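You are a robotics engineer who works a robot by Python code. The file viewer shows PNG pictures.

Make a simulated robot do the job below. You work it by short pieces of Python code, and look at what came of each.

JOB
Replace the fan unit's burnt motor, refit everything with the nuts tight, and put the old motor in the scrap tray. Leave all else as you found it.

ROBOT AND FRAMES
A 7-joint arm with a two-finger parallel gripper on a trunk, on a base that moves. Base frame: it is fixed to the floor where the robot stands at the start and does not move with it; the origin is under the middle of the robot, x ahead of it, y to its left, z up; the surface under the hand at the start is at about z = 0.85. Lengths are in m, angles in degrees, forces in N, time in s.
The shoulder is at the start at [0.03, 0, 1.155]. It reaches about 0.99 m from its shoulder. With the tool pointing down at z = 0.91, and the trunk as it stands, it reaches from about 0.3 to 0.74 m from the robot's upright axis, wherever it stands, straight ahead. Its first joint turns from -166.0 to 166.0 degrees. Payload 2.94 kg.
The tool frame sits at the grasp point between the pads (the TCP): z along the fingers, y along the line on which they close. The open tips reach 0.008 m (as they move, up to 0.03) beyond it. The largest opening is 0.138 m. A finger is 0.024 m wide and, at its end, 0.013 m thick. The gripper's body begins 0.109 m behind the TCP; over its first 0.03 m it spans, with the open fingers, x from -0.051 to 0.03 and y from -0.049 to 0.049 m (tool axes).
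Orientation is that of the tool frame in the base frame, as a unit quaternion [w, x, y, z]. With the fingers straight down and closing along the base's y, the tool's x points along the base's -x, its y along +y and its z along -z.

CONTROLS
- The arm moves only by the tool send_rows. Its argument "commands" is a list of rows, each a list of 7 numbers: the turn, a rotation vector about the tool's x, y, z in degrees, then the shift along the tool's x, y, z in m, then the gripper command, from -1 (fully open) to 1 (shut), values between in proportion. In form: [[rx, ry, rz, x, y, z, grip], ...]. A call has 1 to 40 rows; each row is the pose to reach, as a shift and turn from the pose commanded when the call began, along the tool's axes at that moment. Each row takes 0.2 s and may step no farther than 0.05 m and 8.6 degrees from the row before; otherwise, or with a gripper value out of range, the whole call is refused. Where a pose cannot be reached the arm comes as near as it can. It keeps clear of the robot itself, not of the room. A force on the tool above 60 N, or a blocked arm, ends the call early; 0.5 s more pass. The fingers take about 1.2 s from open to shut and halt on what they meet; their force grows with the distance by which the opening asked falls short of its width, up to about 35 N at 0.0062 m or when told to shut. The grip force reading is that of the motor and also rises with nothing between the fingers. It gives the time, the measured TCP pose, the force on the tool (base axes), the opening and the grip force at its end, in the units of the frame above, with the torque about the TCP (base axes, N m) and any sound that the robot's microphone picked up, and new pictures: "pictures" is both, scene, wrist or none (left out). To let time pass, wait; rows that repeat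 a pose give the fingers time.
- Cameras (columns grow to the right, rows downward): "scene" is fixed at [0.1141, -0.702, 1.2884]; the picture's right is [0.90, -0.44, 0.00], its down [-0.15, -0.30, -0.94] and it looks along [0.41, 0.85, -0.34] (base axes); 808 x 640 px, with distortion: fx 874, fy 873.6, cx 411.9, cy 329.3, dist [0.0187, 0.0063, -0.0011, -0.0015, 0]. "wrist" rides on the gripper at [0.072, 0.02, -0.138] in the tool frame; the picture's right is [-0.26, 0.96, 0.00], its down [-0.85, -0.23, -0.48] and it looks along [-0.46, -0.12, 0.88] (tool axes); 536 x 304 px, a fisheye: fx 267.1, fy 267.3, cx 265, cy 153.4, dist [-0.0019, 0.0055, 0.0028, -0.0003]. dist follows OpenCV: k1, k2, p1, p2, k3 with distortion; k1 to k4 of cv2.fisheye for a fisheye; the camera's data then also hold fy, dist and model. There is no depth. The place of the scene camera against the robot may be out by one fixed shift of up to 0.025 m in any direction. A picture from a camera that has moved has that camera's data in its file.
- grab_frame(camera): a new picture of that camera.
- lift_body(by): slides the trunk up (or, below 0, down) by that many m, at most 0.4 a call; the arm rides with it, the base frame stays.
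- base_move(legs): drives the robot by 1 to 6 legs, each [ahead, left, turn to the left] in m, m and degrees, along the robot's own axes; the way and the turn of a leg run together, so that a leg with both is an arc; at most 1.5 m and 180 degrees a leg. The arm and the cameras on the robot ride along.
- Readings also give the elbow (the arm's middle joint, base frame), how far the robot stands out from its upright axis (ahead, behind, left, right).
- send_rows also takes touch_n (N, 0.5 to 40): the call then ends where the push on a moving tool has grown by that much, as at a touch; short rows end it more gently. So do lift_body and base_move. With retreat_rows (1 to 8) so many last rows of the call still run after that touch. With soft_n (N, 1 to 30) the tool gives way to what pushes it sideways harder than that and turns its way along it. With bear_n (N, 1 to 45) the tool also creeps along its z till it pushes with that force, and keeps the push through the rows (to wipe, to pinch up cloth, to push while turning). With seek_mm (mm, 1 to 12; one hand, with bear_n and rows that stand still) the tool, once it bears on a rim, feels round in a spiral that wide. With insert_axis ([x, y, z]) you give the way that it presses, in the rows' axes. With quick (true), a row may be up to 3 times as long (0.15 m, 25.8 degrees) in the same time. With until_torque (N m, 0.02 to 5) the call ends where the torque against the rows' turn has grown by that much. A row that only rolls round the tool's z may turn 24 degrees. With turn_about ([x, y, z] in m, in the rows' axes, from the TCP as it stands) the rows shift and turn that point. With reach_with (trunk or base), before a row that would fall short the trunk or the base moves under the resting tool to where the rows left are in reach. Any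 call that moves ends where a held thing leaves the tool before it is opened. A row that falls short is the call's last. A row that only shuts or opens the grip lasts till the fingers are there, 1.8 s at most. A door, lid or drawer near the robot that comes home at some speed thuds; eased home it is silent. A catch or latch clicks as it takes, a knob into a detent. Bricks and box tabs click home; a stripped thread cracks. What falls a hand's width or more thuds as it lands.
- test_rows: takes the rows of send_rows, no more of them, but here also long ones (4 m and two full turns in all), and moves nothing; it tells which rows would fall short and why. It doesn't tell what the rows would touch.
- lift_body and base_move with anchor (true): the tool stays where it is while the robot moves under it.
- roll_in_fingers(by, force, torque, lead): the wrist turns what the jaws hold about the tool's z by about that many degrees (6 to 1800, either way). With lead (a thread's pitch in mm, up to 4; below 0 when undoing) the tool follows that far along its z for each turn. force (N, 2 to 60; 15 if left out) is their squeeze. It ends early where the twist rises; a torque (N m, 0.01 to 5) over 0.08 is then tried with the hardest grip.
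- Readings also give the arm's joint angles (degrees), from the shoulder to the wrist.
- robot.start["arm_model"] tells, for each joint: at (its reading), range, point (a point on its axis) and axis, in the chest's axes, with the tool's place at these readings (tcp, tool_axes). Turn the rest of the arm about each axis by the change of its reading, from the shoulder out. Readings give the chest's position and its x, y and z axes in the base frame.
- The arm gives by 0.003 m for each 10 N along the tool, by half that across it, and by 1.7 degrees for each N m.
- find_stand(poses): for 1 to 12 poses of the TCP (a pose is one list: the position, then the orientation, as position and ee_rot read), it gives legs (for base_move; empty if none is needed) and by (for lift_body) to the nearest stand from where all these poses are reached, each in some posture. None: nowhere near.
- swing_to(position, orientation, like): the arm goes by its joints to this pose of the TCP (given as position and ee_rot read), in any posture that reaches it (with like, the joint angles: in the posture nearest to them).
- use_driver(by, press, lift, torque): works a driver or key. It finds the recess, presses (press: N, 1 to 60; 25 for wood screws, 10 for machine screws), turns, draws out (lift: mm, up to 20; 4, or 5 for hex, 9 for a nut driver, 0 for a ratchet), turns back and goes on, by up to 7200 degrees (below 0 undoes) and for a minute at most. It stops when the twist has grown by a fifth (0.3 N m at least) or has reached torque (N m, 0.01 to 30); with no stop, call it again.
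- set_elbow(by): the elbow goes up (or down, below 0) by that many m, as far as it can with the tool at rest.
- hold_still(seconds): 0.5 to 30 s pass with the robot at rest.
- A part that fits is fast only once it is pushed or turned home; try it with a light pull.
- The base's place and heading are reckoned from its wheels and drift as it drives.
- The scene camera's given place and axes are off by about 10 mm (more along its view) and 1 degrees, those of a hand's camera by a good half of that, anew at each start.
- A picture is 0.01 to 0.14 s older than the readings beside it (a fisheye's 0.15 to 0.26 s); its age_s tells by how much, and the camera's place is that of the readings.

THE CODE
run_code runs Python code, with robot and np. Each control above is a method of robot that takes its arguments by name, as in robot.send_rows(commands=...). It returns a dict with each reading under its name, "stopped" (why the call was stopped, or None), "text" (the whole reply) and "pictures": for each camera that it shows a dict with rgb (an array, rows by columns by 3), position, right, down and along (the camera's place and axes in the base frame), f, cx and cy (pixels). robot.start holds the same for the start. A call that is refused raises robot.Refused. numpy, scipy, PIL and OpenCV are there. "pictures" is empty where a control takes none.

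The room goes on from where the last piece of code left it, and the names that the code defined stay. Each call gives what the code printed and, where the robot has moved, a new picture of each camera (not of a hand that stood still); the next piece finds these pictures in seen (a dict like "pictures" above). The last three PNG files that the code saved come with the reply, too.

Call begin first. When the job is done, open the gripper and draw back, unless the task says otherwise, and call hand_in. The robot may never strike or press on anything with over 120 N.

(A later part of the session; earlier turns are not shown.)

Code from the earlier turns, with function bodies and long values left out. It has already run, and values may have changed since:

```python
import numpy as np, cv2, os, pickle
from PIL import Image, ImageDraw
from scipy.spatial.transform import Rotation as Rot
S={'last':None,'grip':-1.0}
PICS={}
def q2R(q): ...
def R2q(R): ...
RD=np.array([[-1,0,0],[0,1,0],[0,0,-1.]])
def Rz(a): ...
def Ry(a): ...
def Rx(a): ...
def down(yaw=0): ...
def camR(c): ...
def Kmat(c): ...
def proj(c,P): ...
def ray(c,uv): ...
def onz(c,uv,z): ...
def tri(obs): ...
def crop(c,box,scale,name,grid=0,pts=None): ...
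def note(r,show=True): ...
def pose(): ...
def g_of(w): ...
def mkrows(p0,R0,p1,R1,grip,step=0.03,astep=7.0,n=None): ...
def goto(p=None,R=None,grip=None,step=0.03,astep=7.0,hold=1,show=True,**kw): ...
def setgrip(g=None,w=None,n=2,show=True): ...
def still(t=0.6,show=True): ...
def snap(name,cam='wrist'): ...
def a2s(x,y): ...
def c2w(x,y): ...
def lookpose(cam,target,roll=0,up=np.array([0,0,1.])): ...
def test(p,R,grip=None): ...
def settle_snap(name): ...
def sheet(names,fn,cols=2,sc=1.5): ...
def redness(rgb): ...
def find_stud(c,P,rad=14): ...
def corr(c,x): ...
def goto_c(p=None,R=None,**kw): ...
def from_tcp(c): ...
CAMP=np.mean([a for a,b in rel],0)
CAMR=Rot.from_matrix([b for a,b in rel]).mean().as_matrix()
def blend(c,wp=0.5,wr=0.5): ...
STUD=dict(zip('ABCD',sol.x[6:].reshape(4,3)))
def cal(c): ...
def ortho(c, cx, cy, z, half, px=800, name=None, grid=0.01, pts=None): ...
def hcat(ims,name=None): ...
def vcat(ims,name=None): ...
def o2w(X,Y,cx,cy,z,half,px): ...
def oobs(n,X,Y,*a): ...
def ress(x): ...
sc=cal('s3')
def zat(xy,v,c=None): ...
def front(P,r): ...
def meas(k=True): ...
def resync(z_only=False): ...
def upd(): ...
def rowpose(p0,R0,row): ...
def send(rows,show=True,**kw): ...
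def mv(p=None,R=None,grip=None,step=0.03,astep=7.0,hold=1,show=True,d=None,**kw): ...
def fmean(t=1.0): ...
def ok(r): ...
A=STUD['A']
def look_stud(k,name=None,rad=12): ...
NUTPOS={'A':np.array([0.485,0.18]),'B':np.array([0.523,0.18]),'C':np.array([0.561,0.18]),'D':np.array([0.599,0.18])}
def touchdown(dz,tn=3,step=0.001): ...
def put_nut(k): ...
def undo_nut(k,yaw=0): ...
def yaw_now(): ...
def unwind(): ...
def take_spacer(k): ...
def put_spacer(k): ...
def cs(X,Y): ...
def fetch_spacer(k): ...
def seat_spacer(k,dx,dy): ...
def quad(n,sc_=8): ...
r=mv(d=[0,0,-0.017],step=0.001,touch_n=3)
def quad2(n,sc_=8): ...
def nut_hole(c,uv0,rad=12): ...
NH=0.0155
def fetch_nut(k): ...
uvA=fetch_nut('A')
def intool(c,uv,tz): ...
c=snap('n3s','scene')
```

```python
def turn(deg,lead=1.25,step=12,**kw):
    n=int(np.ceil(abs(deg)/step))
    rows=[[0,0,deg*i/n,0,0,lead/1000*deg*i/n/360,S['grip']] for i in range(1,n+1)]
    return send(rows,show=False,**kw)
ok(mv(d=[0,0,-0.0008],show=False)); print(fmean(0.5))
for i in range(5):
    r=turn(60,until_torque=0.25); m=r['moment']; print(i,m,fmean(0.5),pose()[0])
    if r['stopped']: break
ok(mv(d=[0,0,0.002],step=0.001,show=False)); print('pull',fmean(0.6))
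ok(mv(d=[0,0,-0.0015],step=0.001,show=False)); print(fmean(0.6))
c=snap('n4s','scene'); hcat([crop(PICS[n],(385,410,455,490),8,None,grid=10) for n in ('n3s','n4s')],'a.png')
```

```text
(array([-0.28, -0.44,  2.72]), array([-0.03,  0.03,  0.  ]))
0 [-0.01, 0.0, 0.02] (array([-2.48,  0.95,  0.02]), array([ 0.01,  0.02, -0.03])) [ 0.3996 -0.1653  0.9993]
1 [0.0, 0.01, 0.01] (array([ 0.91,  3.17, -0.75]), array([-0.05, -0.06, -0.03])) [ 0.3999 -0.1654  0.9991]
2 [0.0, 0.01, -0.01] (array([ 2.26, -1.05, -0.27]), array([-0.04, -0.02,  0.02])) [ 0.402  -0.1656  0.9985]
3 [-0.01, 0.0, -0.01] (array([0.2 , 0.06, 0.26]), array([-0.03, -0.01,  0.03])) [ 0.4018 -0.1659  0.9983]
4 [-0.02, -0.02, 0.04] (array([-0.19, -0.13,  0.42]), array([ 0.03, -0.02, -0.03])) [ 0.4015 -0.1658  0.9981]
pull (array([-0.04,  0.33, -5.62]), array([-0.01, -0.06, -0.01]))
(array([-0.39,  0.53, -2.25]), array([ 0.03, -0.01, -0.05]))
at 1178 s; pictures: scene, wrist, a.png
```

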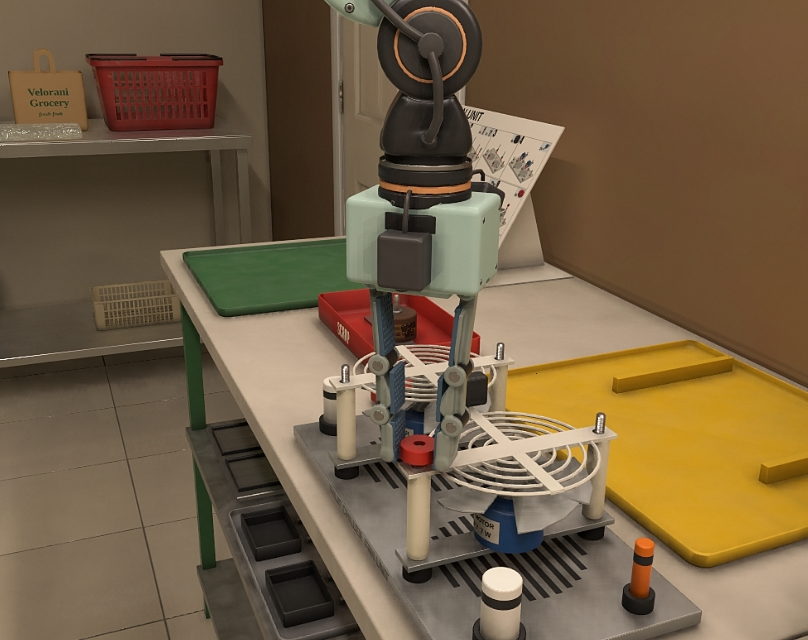

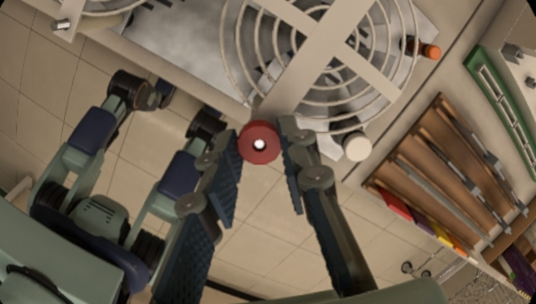

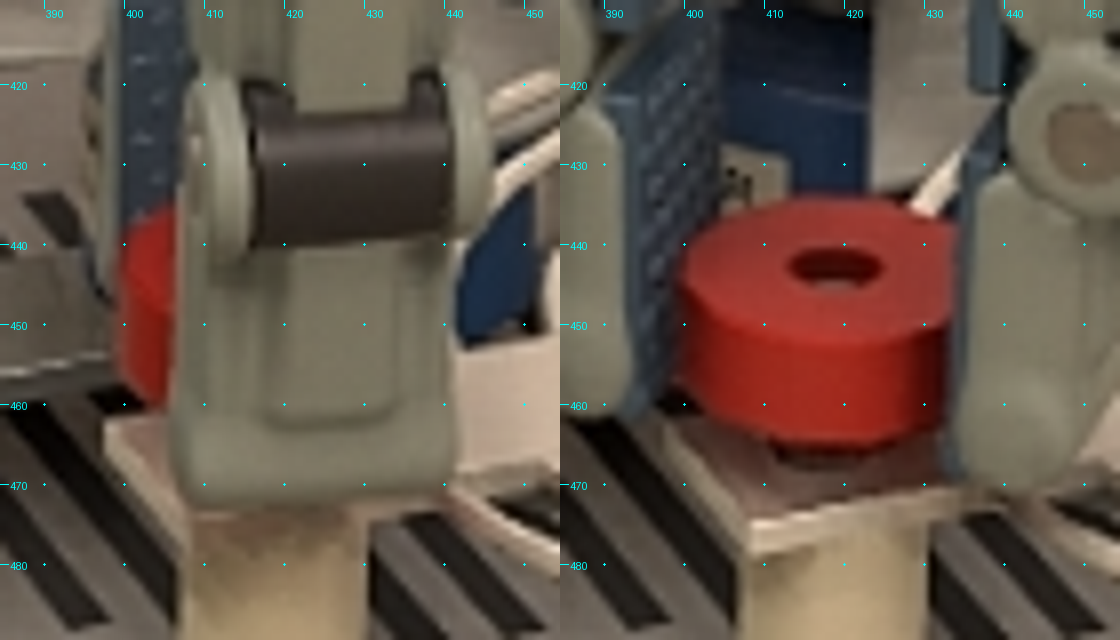

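```python
ok(mv(d=[0,0,-0.0005],show=False))
for i in range(3):
    r=robot.roll_in_fingers(by=1500,lead=1.25,force=20,torque=0.3); note(r)
    if r['stopped']: break
print(r['text'])
S['grip']=g_of(r['gripper_width']); resync()
c=snap('n5s','scene'); hcat([crop(PICS[n],(385,410,455,490),8,None,grid=10) for n in ('s3','n5s')],'a.png')
```

```text
t 1241.6 p [0.4012, -0.1656, 0.9944] rpy [ -0.8   0.4 175.1] F [0.2, -1.5, -0.1] M [0.0, -0.01, -0.01] w 0.0444 gf 0.1 | stop None ['mean force: [-0.2, 0.17, 0.03]', 'fingers rolled: 1130.0', 'strokes: 7']
t 1264.7 p [0.4008, -0.1658, 0.9932] rpy [  0.2   0.9 -70.2] F [0.5, 0.5, -0.1] M [-0.03, -0.01, 0.03] w 0.0446 gf 0.1 | stop the twist at the wrist rose to the torque asked for ['mean force: [0.17, 0.0, 0.04]', 'fingers rolled: 120.0', 'strokes: 3', 'stopped: the twist at the wrist rose to the torque asked for']
time_s: 1264.7
position: [0.4008, -0.1658, 0.9932]
ee_rot: [-0.005, 0.575, 0.818, 0.006]
ft_force: [0.5, 0.5, -0.1]
mean force: [0.17, 0.0, 0.04]
moment: [-0.03, -0.01, 0.03]
gripper_width: 0.0446
gripper_force: 0.1
joint angles: [-1.3, 19.3, -29.8, 118.5, 14.2, 46.1, 33.0]
elbow: [0.1783, -0.0167, 1.4882]
trunk travel left (down, up): [-0.377, 0.077]
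robot x, y, heading: [0.0012, -0.0005, 0.0]
stands out: [0.455, 0.283, 0.283, 0.283]
chest position: [-0.0002, -0.0005, 1.1566]
chest axes: [[1.0, 0.0, 0.0], [0.0, 1.0, 0.0], [0.0, 0.0, 1.0]]
fingers rolled: 120.0
strokes: 3
stopped: the twist at the wrist rose to the torque asked for
at 1265 s; pictures: scene, wrist, a.png
```

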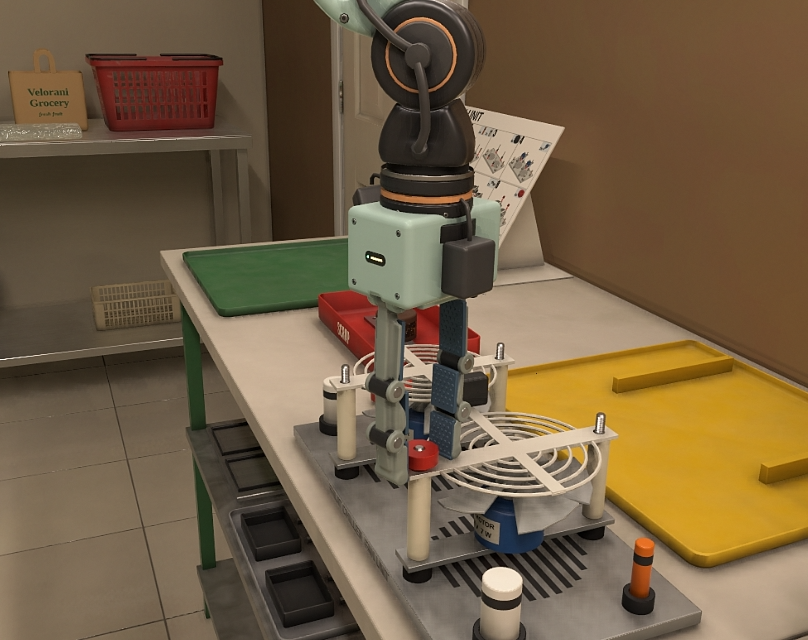

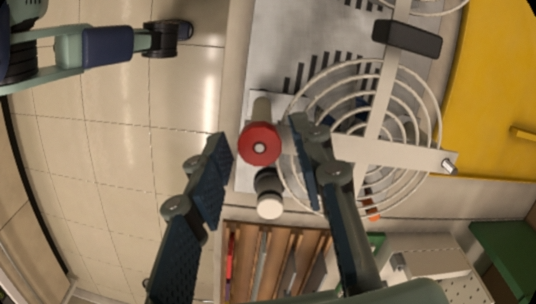

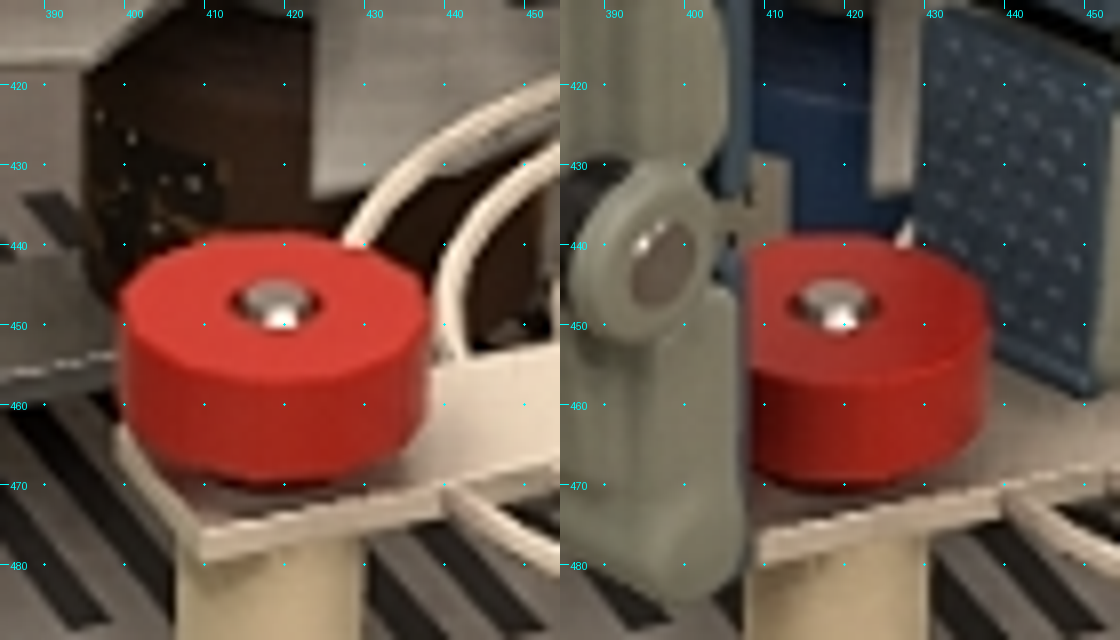

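```python
def torque_check(k,tmax=0.33,n=14,yaw=None):
    P=STUD[k]; y=yaw_now() if yaw is None else yaw
    ok(mv(d=[0,0,0.003],show=False))
    ok(mv([P[0],P[1]-0.0002,0.9958],down(y),step=0.002,show=False)); upd()
    setgrip(w=0.035,show=False); setgrip(g=1.0,n=3,show=False); print('grip',S['last']['gripper_width'],fmean(0.5),pose()[0])
    out=[]
    for i in range(n):
        r=send([[0,0,1.5,0,0,0.000005,1.0]],show=False); out.append(r['moment'][2])
        if len(out)>1 and np.mean(out[-2:])>tmax: break
    print('twist',out,'F',r['ft_force'],'yaw',y,'->',Rot.from_matrix(pose()[1]@RD.T).as_euler('xyz',degrees=True)[2])
    return out
o=torque_check('A'); snap('n6')
```

```text
grip 0.0289 (array([-1.45, -0.42,  0.15]), array([-0.02,  0.01,  0.01])) [ 0.3996 -0.1643  0.9969]
twist [0.54, 0.58] F [-0.2, -0.3, -0.6] yaw -70.18359411352661 -> -71.86100221508376
at 1270 s; pictures: scene, wrist
```

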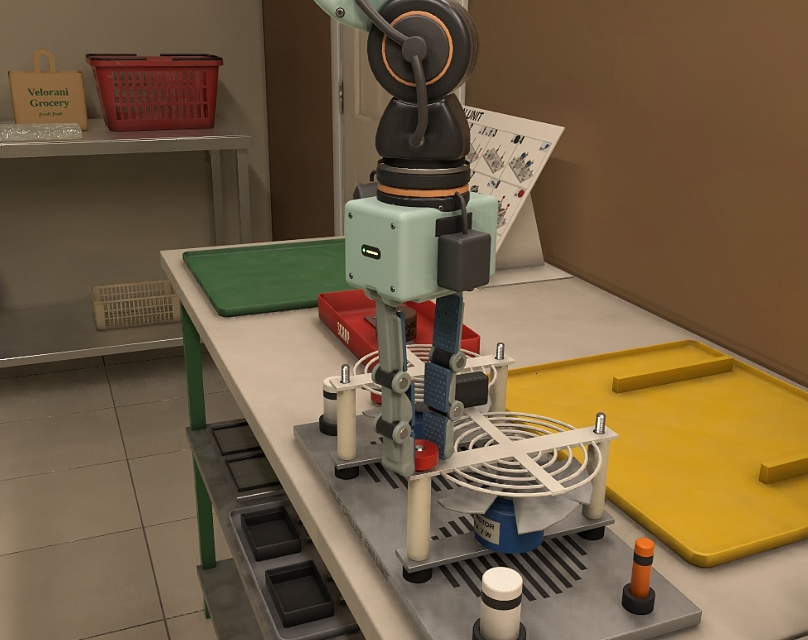

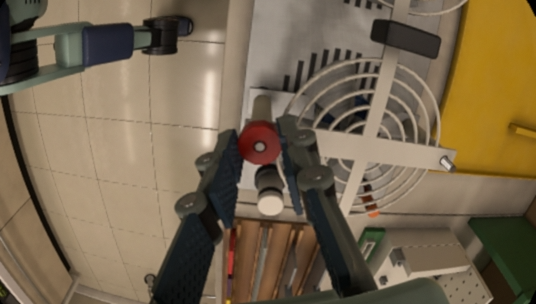

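```python
def release_nut():
    setgrip(w=0.042,show=False); ok(mv(d=[0,0,0.025],step=0.005,show=False)); upd()
def start_nut(k):
    uv=fetch_nut(k); P=STUD[k]
    ok(mv([P[0],P[1],1.06],down(90),show=False)); upd()
    ok(mv([P[0],P[1],1.06],down(160),show=False)); upd(); snap('n1'+k)
    ok(mv([P[0],P[1],1.02],down(160),step=0.008,show=False)); upd()
    ok(mv([P[0],P[1],1.015],down(160),step=0.002,show=False))
    hit,pm=touchdown(0.020,3); snap('n3'+k); snap('n3s'+k,'scene')
    assert hit and pm[2]<1.0025, 'nut not over stud'
    ok(mv(d=[0,0,-0.0008],show=False)); print(fmean(0.5))
    for i in range(5):
        r=turn(60,until_torque=0.25); print(i,r['moment'],r['ft_force'])
        assert not r['stopped']
    ok(mv(d=[0,0,0.002],step=0.001,show=False)); f,m=fmean(0.6); print('pull',f)
    ok(mv(d=[0,0,-0.0018],step=0.001,show=False))
    assert f[2]<-2.5, 'not caught'
def run_nut(k):
    for i in range(3):
        r=robot.roll_in_fingers(by=1500,lead=1.1,force=20,torque=0.3); note(r)
        if r['stopped']: break
    S['grip']=g_of(r['gripper_width']); resync()
    assert 'twist' in str(r['stopped'])
    o=torque_check(k); release_nut()
    p=S['cp']; ok(mv([p[0],p[1],1.06],show=False)); snap('n5s'+k,'scene')
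    u,v=proj(sc,STUD[k])[0].astype(int)
    hcat([crop(PICS[n],(u-35,v-30,u+35,v+40),10,None,grid=10) for n in ('s3','n5s'+k)],'a.png')
release_nut()
start_nut('D'); run_nut('D')
```

```text
yaw -73.1107400775026 j7 42.1
hole in open hand [260.1046 147.1322]
w 0.03 (array([ 0.04, -0.11, -0.14]), array([0.03, 0.01, 0.  ]))
held [259.2627 147.7195]
t 1304.6 p [0.5747, 0.0022, 0.999] rpy [  0.1  -0.1 159.9] F [1.2, 1.0, 1.0] M [-0.03, -0.01, 0.0] w 0.03 gf 34.5 | stop stopped in row 17: the force on the tool changed by as much as was asked; the commanded pose now lies on the row's line, as far along as the tool got ["joints allow a turn about the tool's z of: [360.0, -50.0]", "stopped in row 17: the force on the tool changed by as much as was asked; the commanded pose now lies on the row's line, as far along as the tool got"]
touch [0.5741 0.002  0.9991] F [1.34 1.03 0.42] M [-0.02 -0.02 -0.03]
(array([1.32, 0.99, 0.69]), array([-0.03, -0.04, -0.03]))
0 [-0.04, -0.02, 0.05] [-2.1, -1.7, -1.9]
1 [-0.01, -0.07, 0.03] [-3.0, -2.0, -2.4]
2 [-0.03, -0.03, 0.08] [-2.9, 1.5, -3.0]
3 [-0.02, -0.01, 0.05] [-1.8, 0.1, -0.5]
4 [0.1, -0.07, 0.02] [2.8, 2.2, 0.2]
pull [ 1.8   2.12 -4.13]
t 1378.3 p [0.573, 0.001, 0.9957] rpy [ -0.4   0.9 169.3] F [0.4, 0.7, 0.3] M [-0.01, 0.01, 0.0] w 0.0449 gf 0.1 | stop None ['mean force: [-0.02, -0.05, -0.12]', 'fingers rolled: 1130.0', 'strokes: 7']
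t 1399.2 p [0.5727, 0.0006, 0.9956] rpy [ 0.2 -0.9  6.2] F [0.0, -0.4, 0.1] M [-0.01, 0.01, -0.01] w 0.0441 gf 0.0 | stop the twist at the wrist rose to the torque asked for ['mean force: [-0.11, -0.09, -0.25]', 'fingers rolled: 37.0', 'strokes: 2', 'stopped: the twist at the wrist rose to the torque asked for']
grip 0.0281 (array([-0.19, -1.23,  0.45]), array([ 0.  , -0.01,  0.07])) [0.5725 0.0023 0.9948]
twist [0.68, 0.65] F [-0.4, -2.5, -0.3] yaw 6.191817557208237 -> 4.58625808004899
at 1408 s; pictures: scene, wrist, a.png
```

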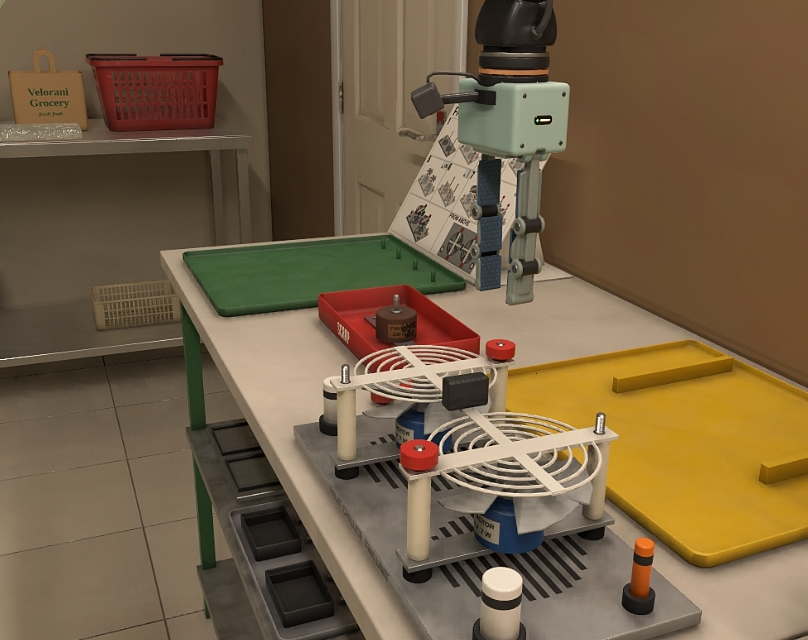

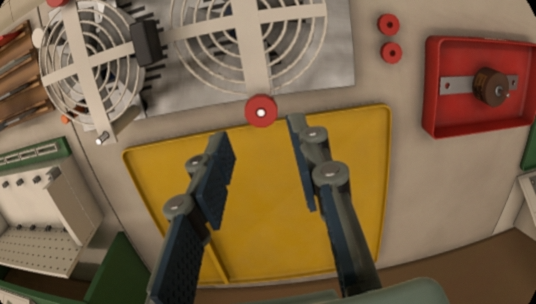

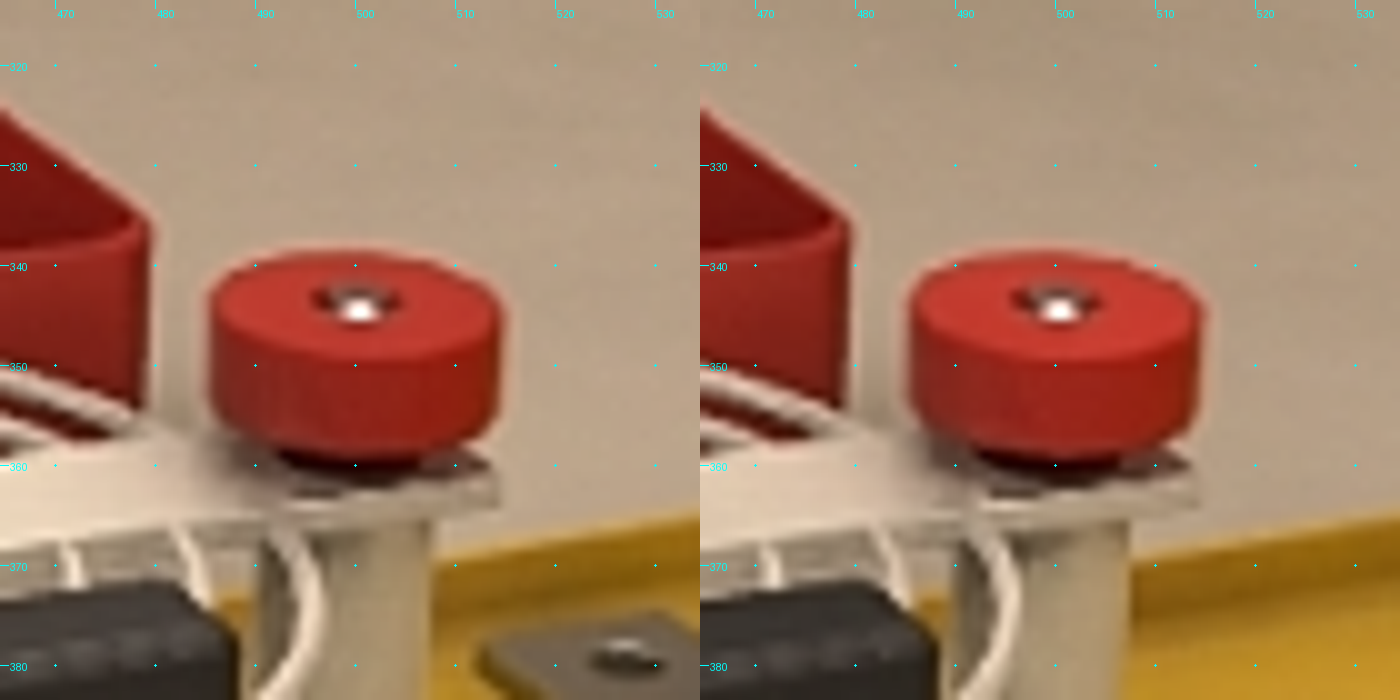

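```python
_note=note
KNOWN=('time_s','position','ee_rot','ft_force','moment','gripper_width','gripper_force','joint angles','elbow','trunk travel left (down, up)','robot x, y, heading','stands out','chest position','chest axes','mean force',"joints allow a turn about the tool's z of")
def note(r,show=True):
    if not show:
        ex=[l for l in r['text'].split('\n') if l.split(':')[0] not in KNOWN]
        if ex: print('EXTRA',ex)
    return _note(r,show)
def torque_check(k,tmax=0.38,n=20,yaw=None):
    P=STUD[k]; y=yaw_now() if yaw is None else yaw
    if S['cp'][2]<1.0: ok(mv(d=[0,0,0.003],show=False))
    ok(mv([P[0],P[1]-0.0002,0.9958],down(y),step=0.003,show=False)); upd()
    setgrip(w=0.035,show=False); setgrip(g=1.0,n=3,show=False); print('grip',S['last']['gripper_width'],fmean(0.5),pose()[0])
    out=[]
    for i in range(n):
        r=send([[0,0,0.4,0,0,0.0,1.0]],show=False); out.append(r['moment'][2])
        if out[-1]>tmax: break
    print('twist',out,'F',r['ft_force'],'yaw',y,'->',Rot.from_matrix(pose()[1]@RD.T).as_euler('xyz',degrees=True)[2])
    return out
start_nut('B'); run_nut('B')
```

```text
yaw 3.2645988886913893 j7 -2.9
hole in open hand [258.2476 145.3399]
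w 0.0298 (array([-0.29,  0.06,  0.  ]), array([-0.02, -0.03,  0.  ]))
held [258.6809 145.795 ]
t 1438.7 p [0.5633, -0.1734, 0.9986] rpy [  0.1   0.1 160. ] F [-0.4, -0.3, 0.0] M [0.08, 0.01, -0.03] w 0.0298 gf 34.8 | stop stopped in row 17: the force on the tool changed by as much as was asked; the commanded pose now lies on the row's line, as far along as the tool got ["joints allow a turn about the tool's z of: [360.0, -30.0]", "stopped in row 17: the force on the tool changed by as much as was asked; the commanded pose now lies on the row's line, as far along as the tool got"]
touch [ 0.5641 -0.1728  0.9988] F [-0.49  0.   -0.37] M [ 0.12  0.   -0.04]
(array([-0.31, -0.07, -0.27]), array([ 0.07,  0.02, -0.05]))
0 [-0.07, 0.03, 0.04] [0.2, -0.7, 0.4]
1 [-0.04, 0.01, 0.02] [-0.4, 0.3, -0.3]
2 [-0.02, -0.02, 0.03] [0.7, -0.4, 0.2]
3 [0.0, 0.03, 0.04] [-0.6, -0.1, 0.9]
4 [-0.04, -0.01, 0.03] [0.2, 0.6, -0.5]
pull [-0.98  0.8  -5.3 ]
t 1512.3 p [0.5637, -0.1741, 0.9936] rpy [  0.    1.1 159.5] F [0.6, 0.6, -1.1] M [-0.01, 0.0, 0.03] w 0.0441 gf 0.0 | stop None ['mean force: [-0.13, 0.25, -0.26]', 'fingers rolled: 1140.0', 'strokes: 7']
t 1534.2 p [0.5638, -0.1744, 0.9926] rpy [   0.3    0.1 -110.5] F [-0.4, 0.5, -0.3] M [-0.02, 0.01, -0.01] w 0.0441 gf 0.0 | stop the twist at the wrist rose to the torque asked for ['mean force: [-0.01, 0.28, -0.14]', 'fingers rolled: 114.0', 'strokes: 3', 'stopped: the twist at the wrist rose to the torque asked for']
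grip 0.0284 (array([ 0.93, -0.3 ,  0.15]), array([0.05, 0.02, 0.1 ])) [ 0.5641 -0.1743  0.995 ]
twist [0.12, 0.21, 0.37, 0.36, 0.36, 0.34, 0.22, 0.33, 0.42] F [0.0, 0.1, 3.1] yaw -110.48250049775473 -> -113.00114711641896
at 1546 s; pictures: scene, wrist, a.png
```

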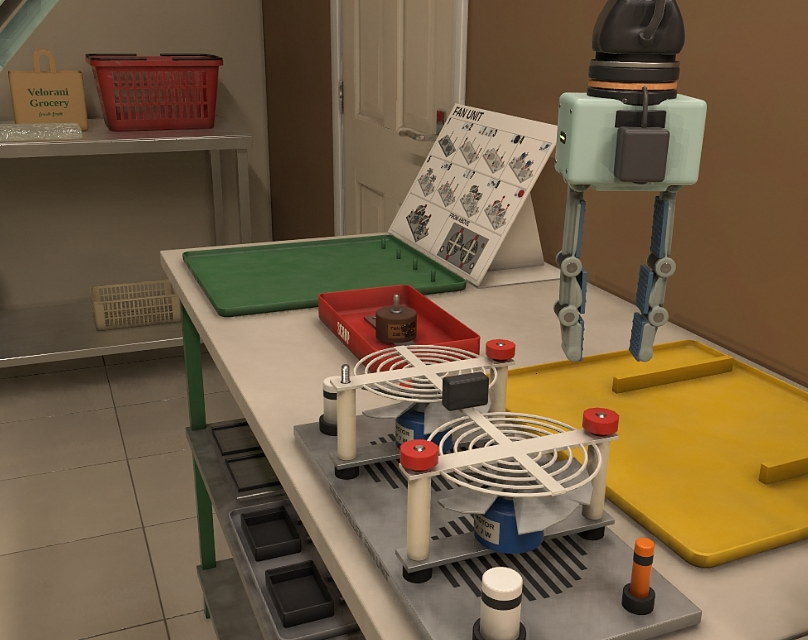

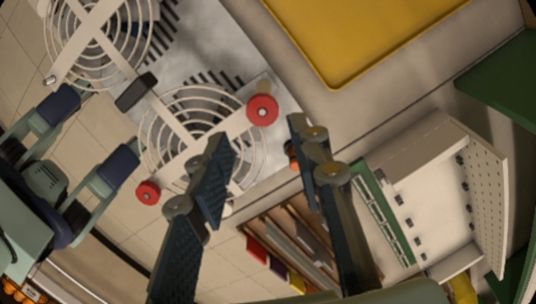

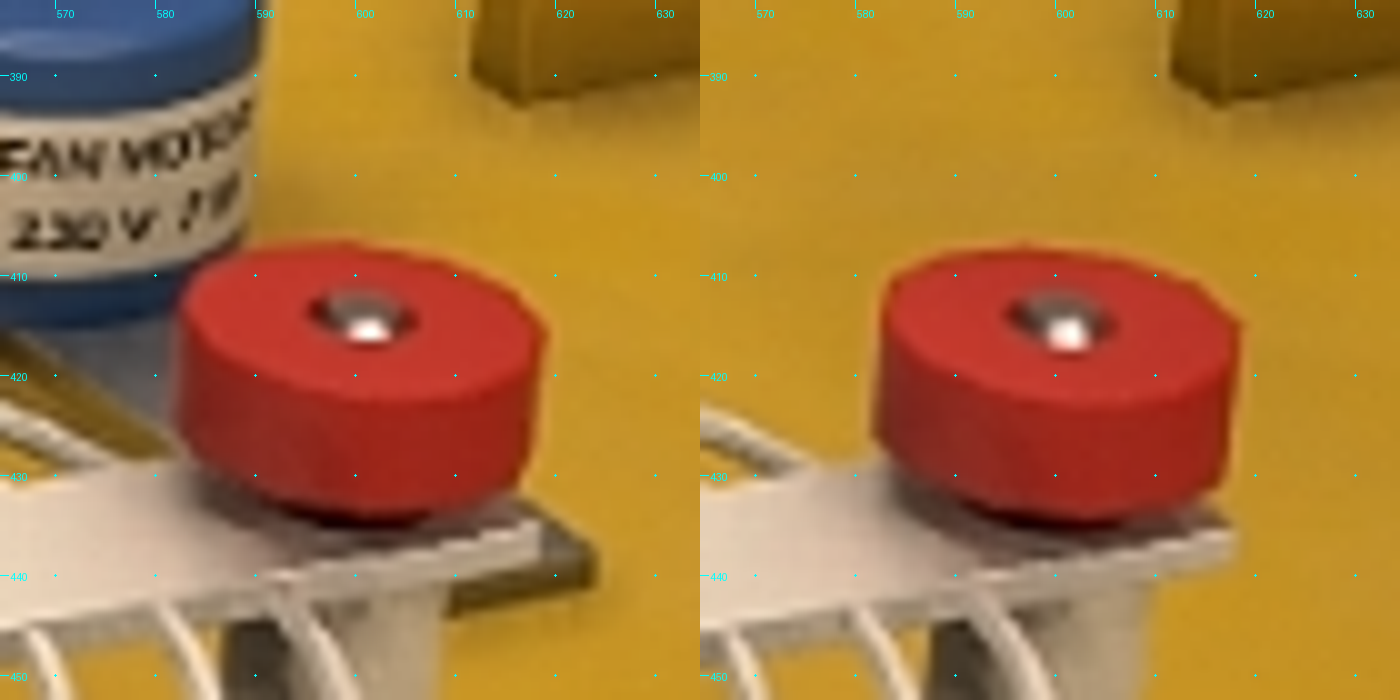

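```python
start_nut('C'); run_nut('C')
```

```text
yaw -114.06210420130718 j7 84.9
hole in open hand [258.0935 145.8357]
w 0.0299 (array([0.07, 0.25, 0.03]), array([0.  , 0.  , 0.03]))
held [258.9296 146.3274]
t 1577.3 p [0.4093, 0.0107, 0.9998] rpy [ -0.2  -0.  160. ] F [0.4, 0.1, 0.7] M [0.07, -0.05, 0.0] w 0.0299 gf 34.4 | stop stopped in row 17: the force on the tool changed by as much as was asked; the commanded pose now lies on the row's line, as far along as the tool got ["joints allow a turn about the tool's z of: [360.0, -20.0]", "stopped in row 17: the force on the tool changed by as much as was asked; the commanded pose now lies on the row's line, as far along as the tool got"]
touch [0.4089 0.0111 0.9992] F [-0.08 -0.27  0.45] M [ 0.07 -0.03  0.03]
(array([ 0.26, -0.21,  2.6 ]), array([ 0.06, -0.02,  0.03]))
0 [0.02, -0.02, 0.04] [-2.0, 1.1, -0.8]
1 [-0.02, -0.06, 0.03] [-2.1, 1.6, 0.6]
2 [0.01, 0.02, 0.03] [-3.9, 1.5, 2.1]
3 [0.07, 0.23, 0.02] [-2.0, 2.0, 1.2]
4 [0.07, 0.24, 0.03] [-2.0, 1.5, -0.6]
pull [-2.69  1.22 -5.44]
t 1652.7 p [0.4093, 0.0107, 0.993] rpy [ -0.5  -0.3 149.9] F [-0.5, 0.5, 0.7] M [0.0, 0.01, -0.03] w 0.0443 gf 0.1 | stop None ['mean force: [-0.23, -0.11, -0.32]', 'fingers rolled: 1150.0', 'strokes: 7']
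t 1678.6 p [0.4084, 0.0104, 0.9926] rpy [  -0.4    0.7 -141.9] F [0.2, -0.5, 0.5] M [0.01, 0.0, 0.03] w 0.0443 gf 0.2 | stop the twist at the wrist rose to the torque asked for ['mean force: [-0.02, 0.06, -0.03]', 'fingers rolled: 160.0', 'strokes: 3', 'stopped: the twist at the wrist rose to the torque asked for']
grip 0.028 (array([-2.03,  3.12, -0.1 ]), array([ 0.13,  0.08, -0.04])) [0.4098 0.0109 0.9955]
twist [0.25, 0.17, 0.3, 0.3, 0.39] F [-2.3, 1.0, 0.3] yaw -141.99347618942912 -> -143.38389789768354
at 1689 s; pictures: scene, wrist, a.png
```

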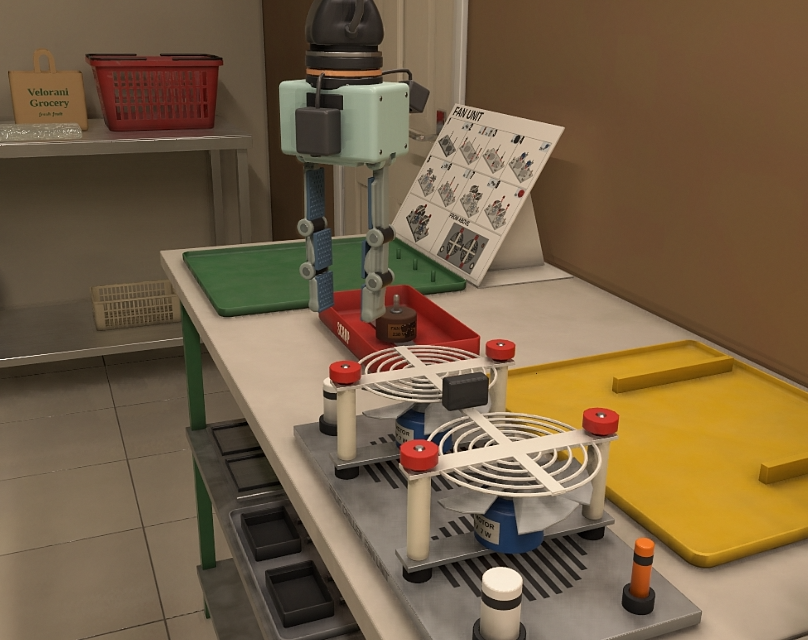

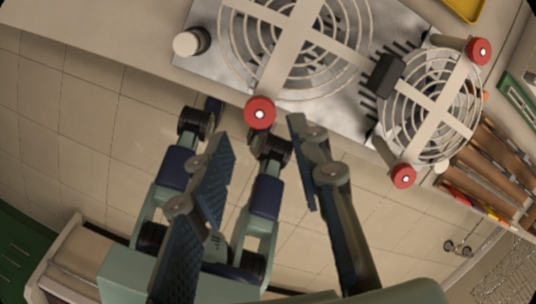

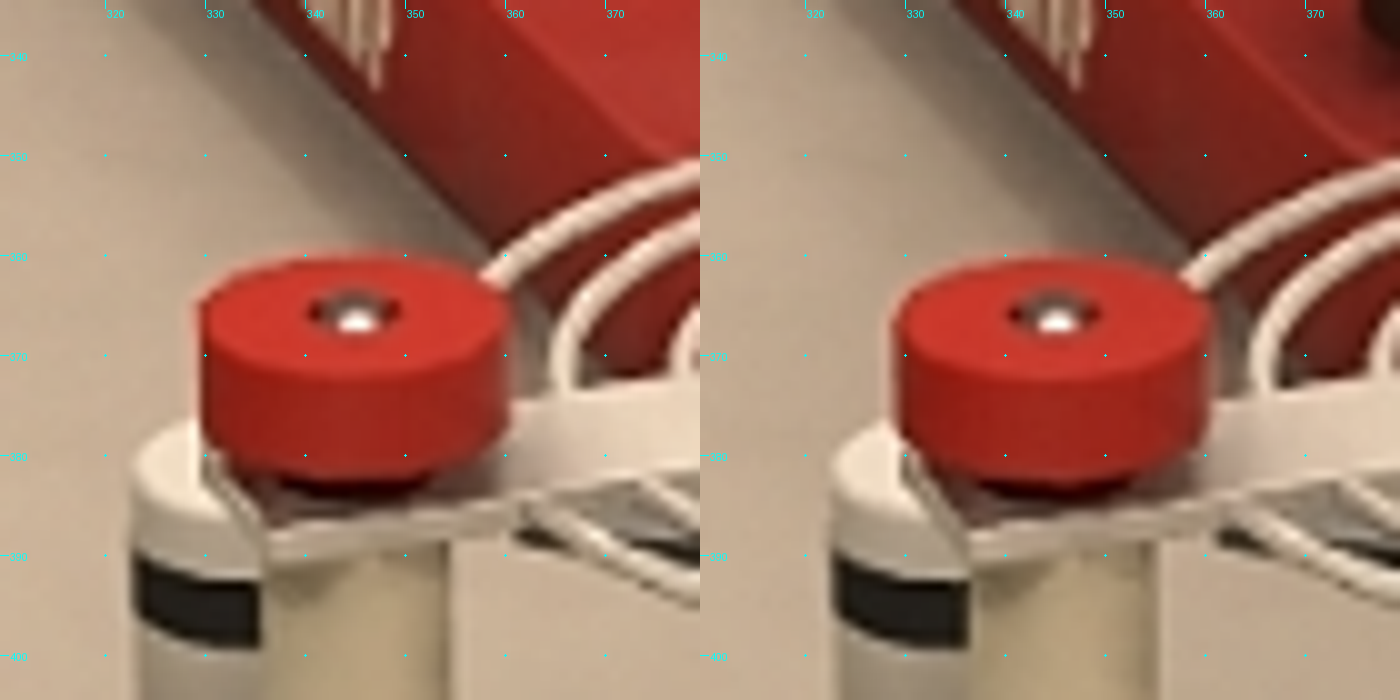

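```python
unwind()
for k in 'DABC':
    P=STUD[k]
    ok(mv([P[0],P[1],1.06],down(0),grip=g_of(0.042),show=False)); upd()
    ok(mv([P[0],P[1],1.012],down(0),step=0.012,show=False)); upd()
    print(k); o=torque_check(k,tmax=0.45,n=30,yaw=0); release_nut()
    ok(mv([P[0],P[1],1.06],down(0),show=False))
c=snap('fin1','scene')
vcat([hcat([crop(PICS[n],(u-24,v-14,u+24,v+36),8,None,grid=10) for u,v in [(419,446),(601,414),(345,365),(500,344)]]) for n in ('s3','fin1')],'a.png')
```

```text
yaw -143.9864890134319 j7 132.5
D
grip 0.0291 (array([0.01, 1.69, 0.02]), array([0.  , 0.01, 0.  ])) [0.574  0.0013 0.9962]
twist [0.28, 0.16, 0.47] F [1.3, 2.1, 1.5] yaw 0 -> -0.22918074986257392
A
grip 0.0296 (array([-0.1 , -0.91, -0.06]), array([-0.03, -0.03, -0.03])) [ 0.399  -0.1664  0.9962]
twist [0.19, 0.18, 0.27, 0.28, 0.24, 0.24, 0.19, 0.18, 0.14, 0.14, 0.2, 0.13, 0.13, 0.19, 0.1, 0.2, 0.03, 0.13, 0.11, 0.14, 0.11, 0.12, 0.11, 0.1, 0.07, 0.03, 0.06, -0.01, -0.03, -0.04] F [1.4, -3.7, 0.2] yaw 0 -> -11.933963226147277
B
grip 0.03 (array([ 0.33, -1.  ,  0.51]), array([-0.26, -0.06,  0.03])) [ 0.5625 -0.1726  0.9974]
twist [0.03, 0.32, 0.15, 0.3, 0.28, 0.26, 0.22, 0.22, 0.24, 0.19, 0.2, 0.23, 0.18, 0.22, 0.22, 0.18, 0.22, 0.17, 0.09, 0.15, 0.16, 0.19, 0.17, 0.08, 0.19, 0.17, 0.11, 0.17, 0.15, 0.1] F [0.0, -1.5, 2.5] yaw 0 -> -11.478309293112236
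C
grip 0.029 (array([-0.89, -3.12,  0.25]), array([ 0.03,  0.08, -0.03])) [0.4099 0.0112 0.9958]
twist [-0.08, 0.1, 0.05, 0.11, 0.1, 0.08, 0.08, 0.04, 0.11, 0.07, 0.02, 0.01, -0.03, -0.01, -0.01, -0.08, -0.09, 0.18, 0.2, 0.2, 0.2, 0.31, 0.33, 0.38, 0.44, 0.48] F [0.2, -0.5, 0.2] yaw 0 -> -9.403607275325474
at 1777 s; pictures: scene, wrist, a.png
```

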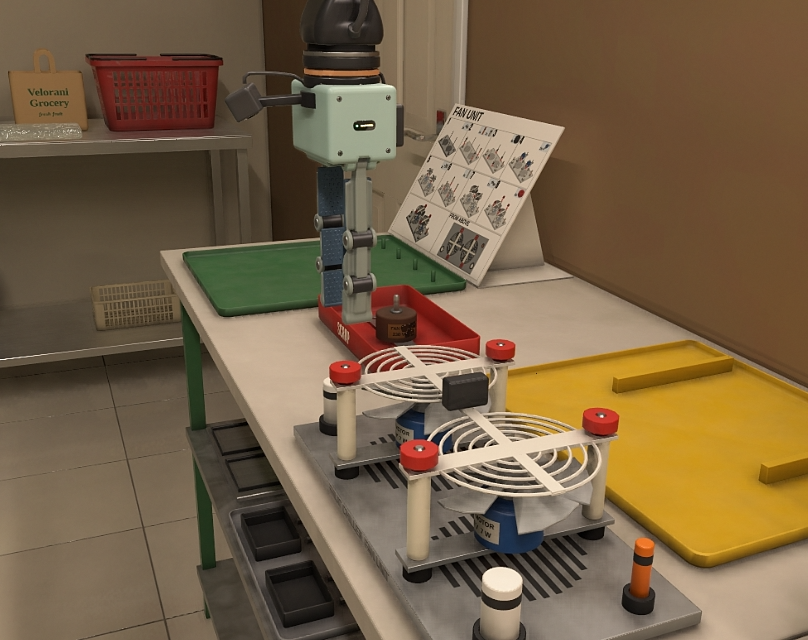

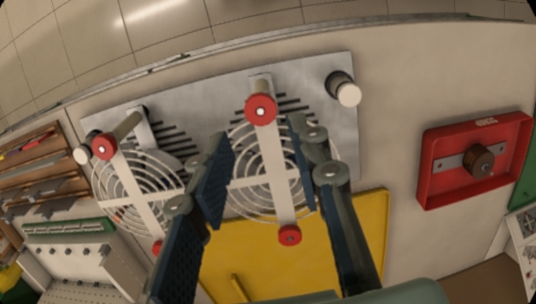

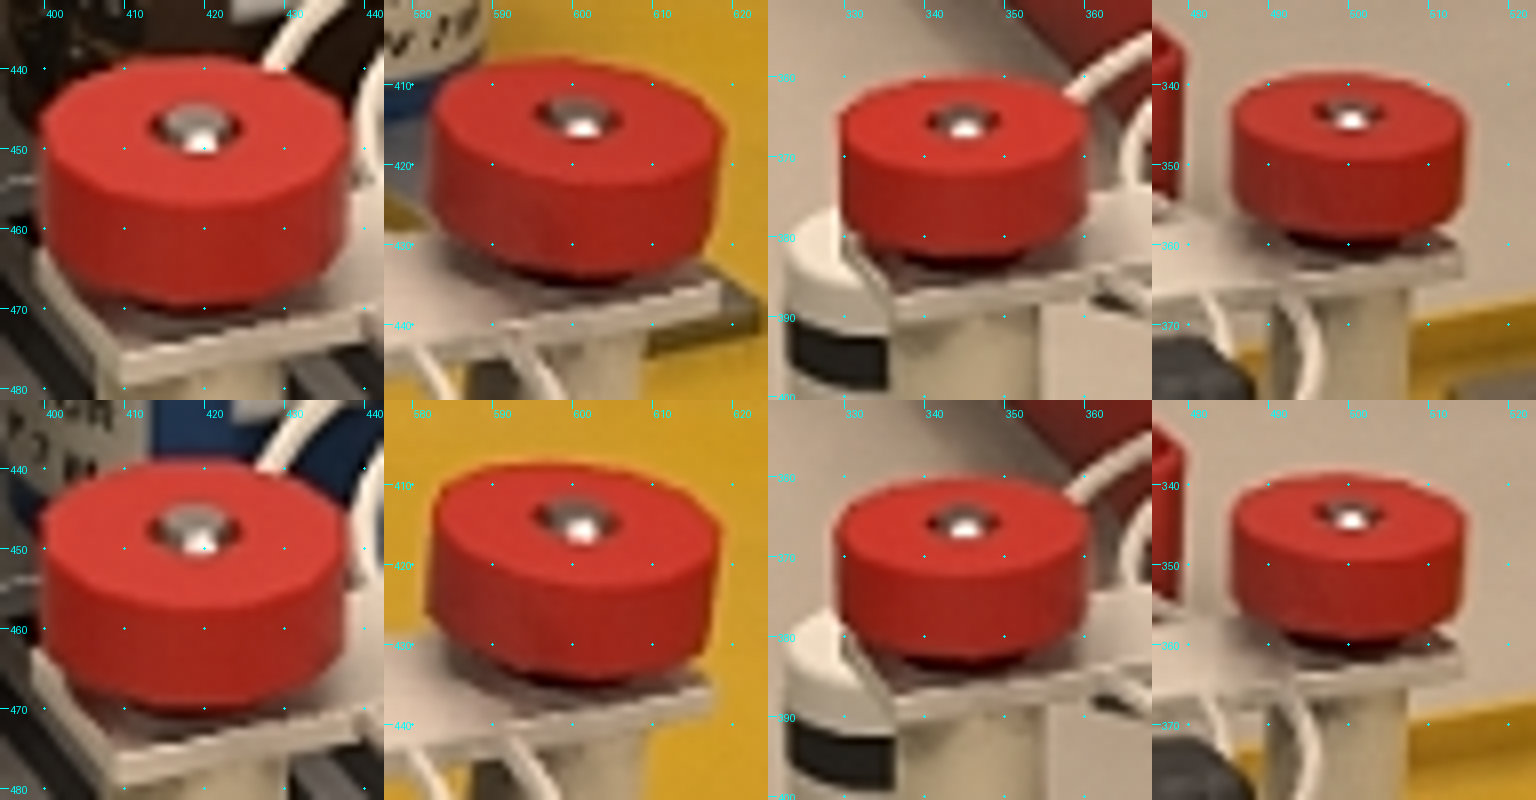

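```python
def enh(n,u,v):
    im=crop(PICS[n],(u-24,v-14,u+24,v+28),8,None,grid=10)
    return im
vcat([hcat([enh(n,u,v) for u,v in [(419,446),(601,414),(345,365),(500,344)]]) for n in ('n5sC','fin1')]+[hcat([crop(np.clip(128+4*(PICS['fin1']['rgb'].astype(int)-PICS['n5sC']['rgb']),0,255).astype(np.uint8),(u-24,v-14,u+24,v+28),8,None) for u,v in [(419,446),(601,414),(345,365),(500,344)]])],'a.png')
```

```text
at 1777 s; pictures: a.png
```

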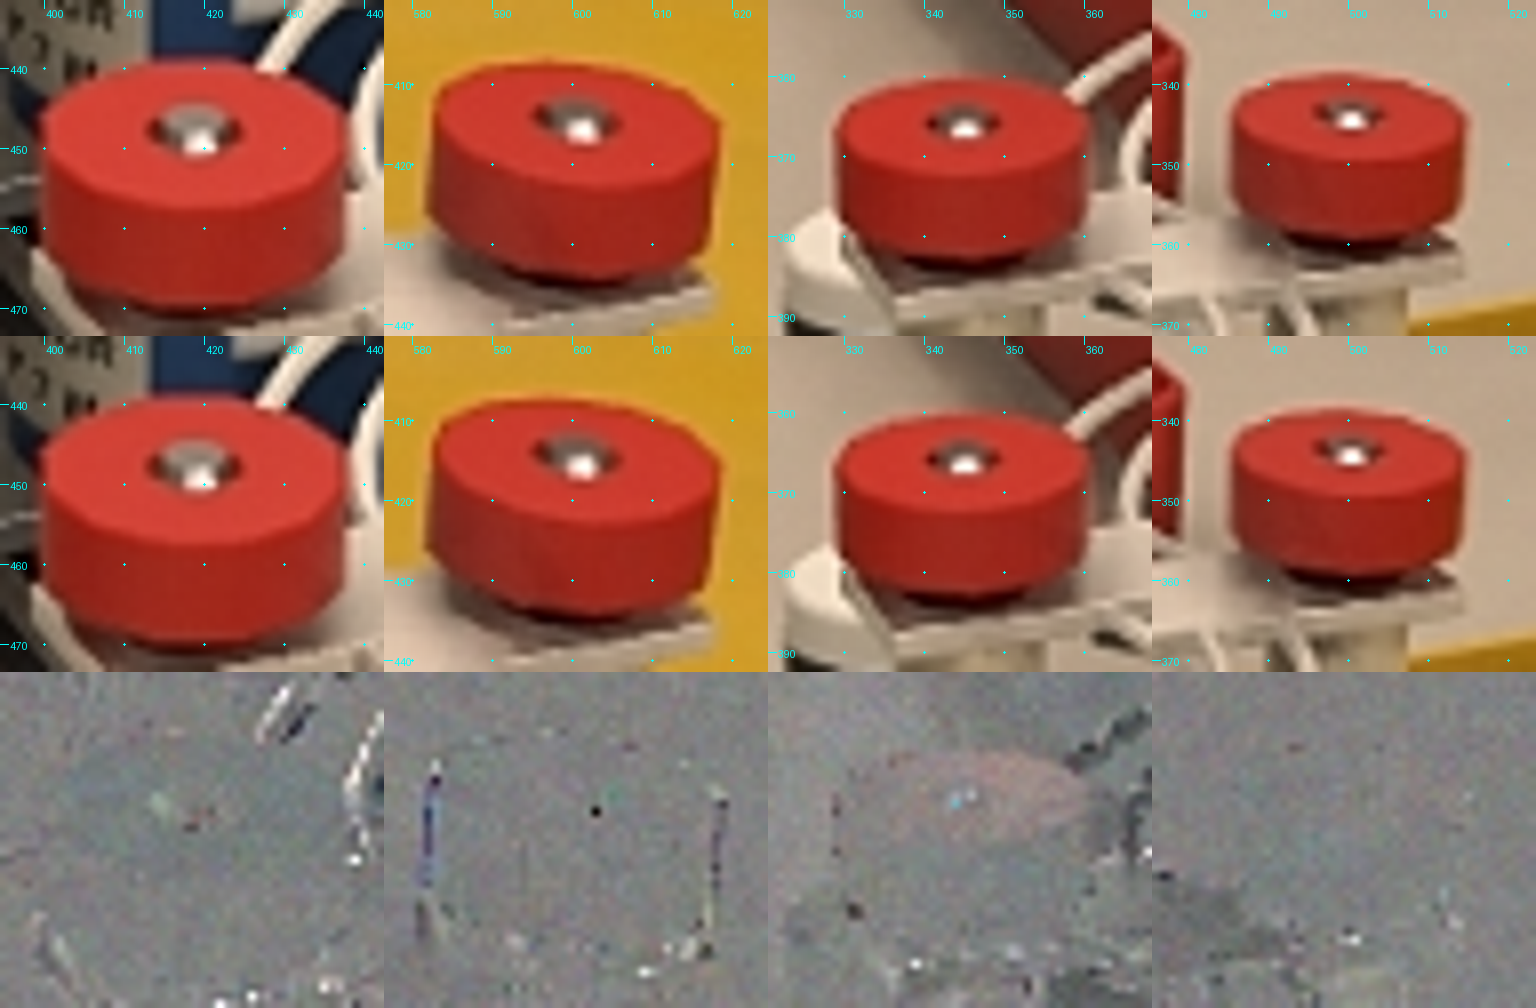

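```python
ok(mv([0.45,0.0,1.12],down(0),grip=-1,show=False))
ok(mv([0.46,0.08,1.16],down(0),show=False)); still(0.6,False); snap('finw')
ok(mv([0.33,-0.28,1.16],down(0),step=0.025)); still(2.0); c=snap('fin2','scene')
d=np.abs(c['rgb'].astype(int)-PICS['s0']['rgb']).max(2)
Image.fromarray(np.clip(d*3,0,255).astype(np.uint8)).resize((1212,960)).save('a.png')
hcat([crop(PICS[n],(300,280,720,640),1.9,None) for n in ('s3','fin2')],'b.png')
crop(PICS['finw'],(0,0,536,304),3,'c.png')
for k in 'ABCD':
    u,v=proj(sc,STUD[k])[0].round().astype(int)
    def top(n):
        f=PICS[n]['rgb'][v+3:v+14,u-5:u+6,0].astype(float).mean(1); g=np.abs(np.diff(f)); i=np.argmax(g[1:-1])+1; w=g[i-1:i+2]; return (w*np.arange(i-1,i+2)).sum()/w.sum()
    print(k,'front top edge lower than at start by px',round(top('fin1')-top('s3'),2))
```

```text
t 1783.6 p [0.3305, -0.2816, 1.1581] rpy [0.  0.  0.1] F [-0.1, 0.0, 0.1] M [0.0, -0.01, -0.01] w 0.1375 gf 0.0 | stop None ["joints allow a turn about the tool's z of: [270.0, -120.0]"]
t 1785.6 p [0.3305, -0.2816, 1.158] rpy [-0.1  0.   0.1] F [0.3, -0.4, -0.6] M [0.03, 0.01, 0.02] w 0.1375 gf 0.0 | stop None ['mean force: [0.01, 0.03, 0.06]']
A front top edge lower than at start by px 0.32
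B front top edge lower than at start by px 0.28
C front top edge lower than at start by px 0.2
D front top edge lower than at start by px 0.17
at 1786 s; pictures: scene, wrist, a.png, b.png, c.png
```

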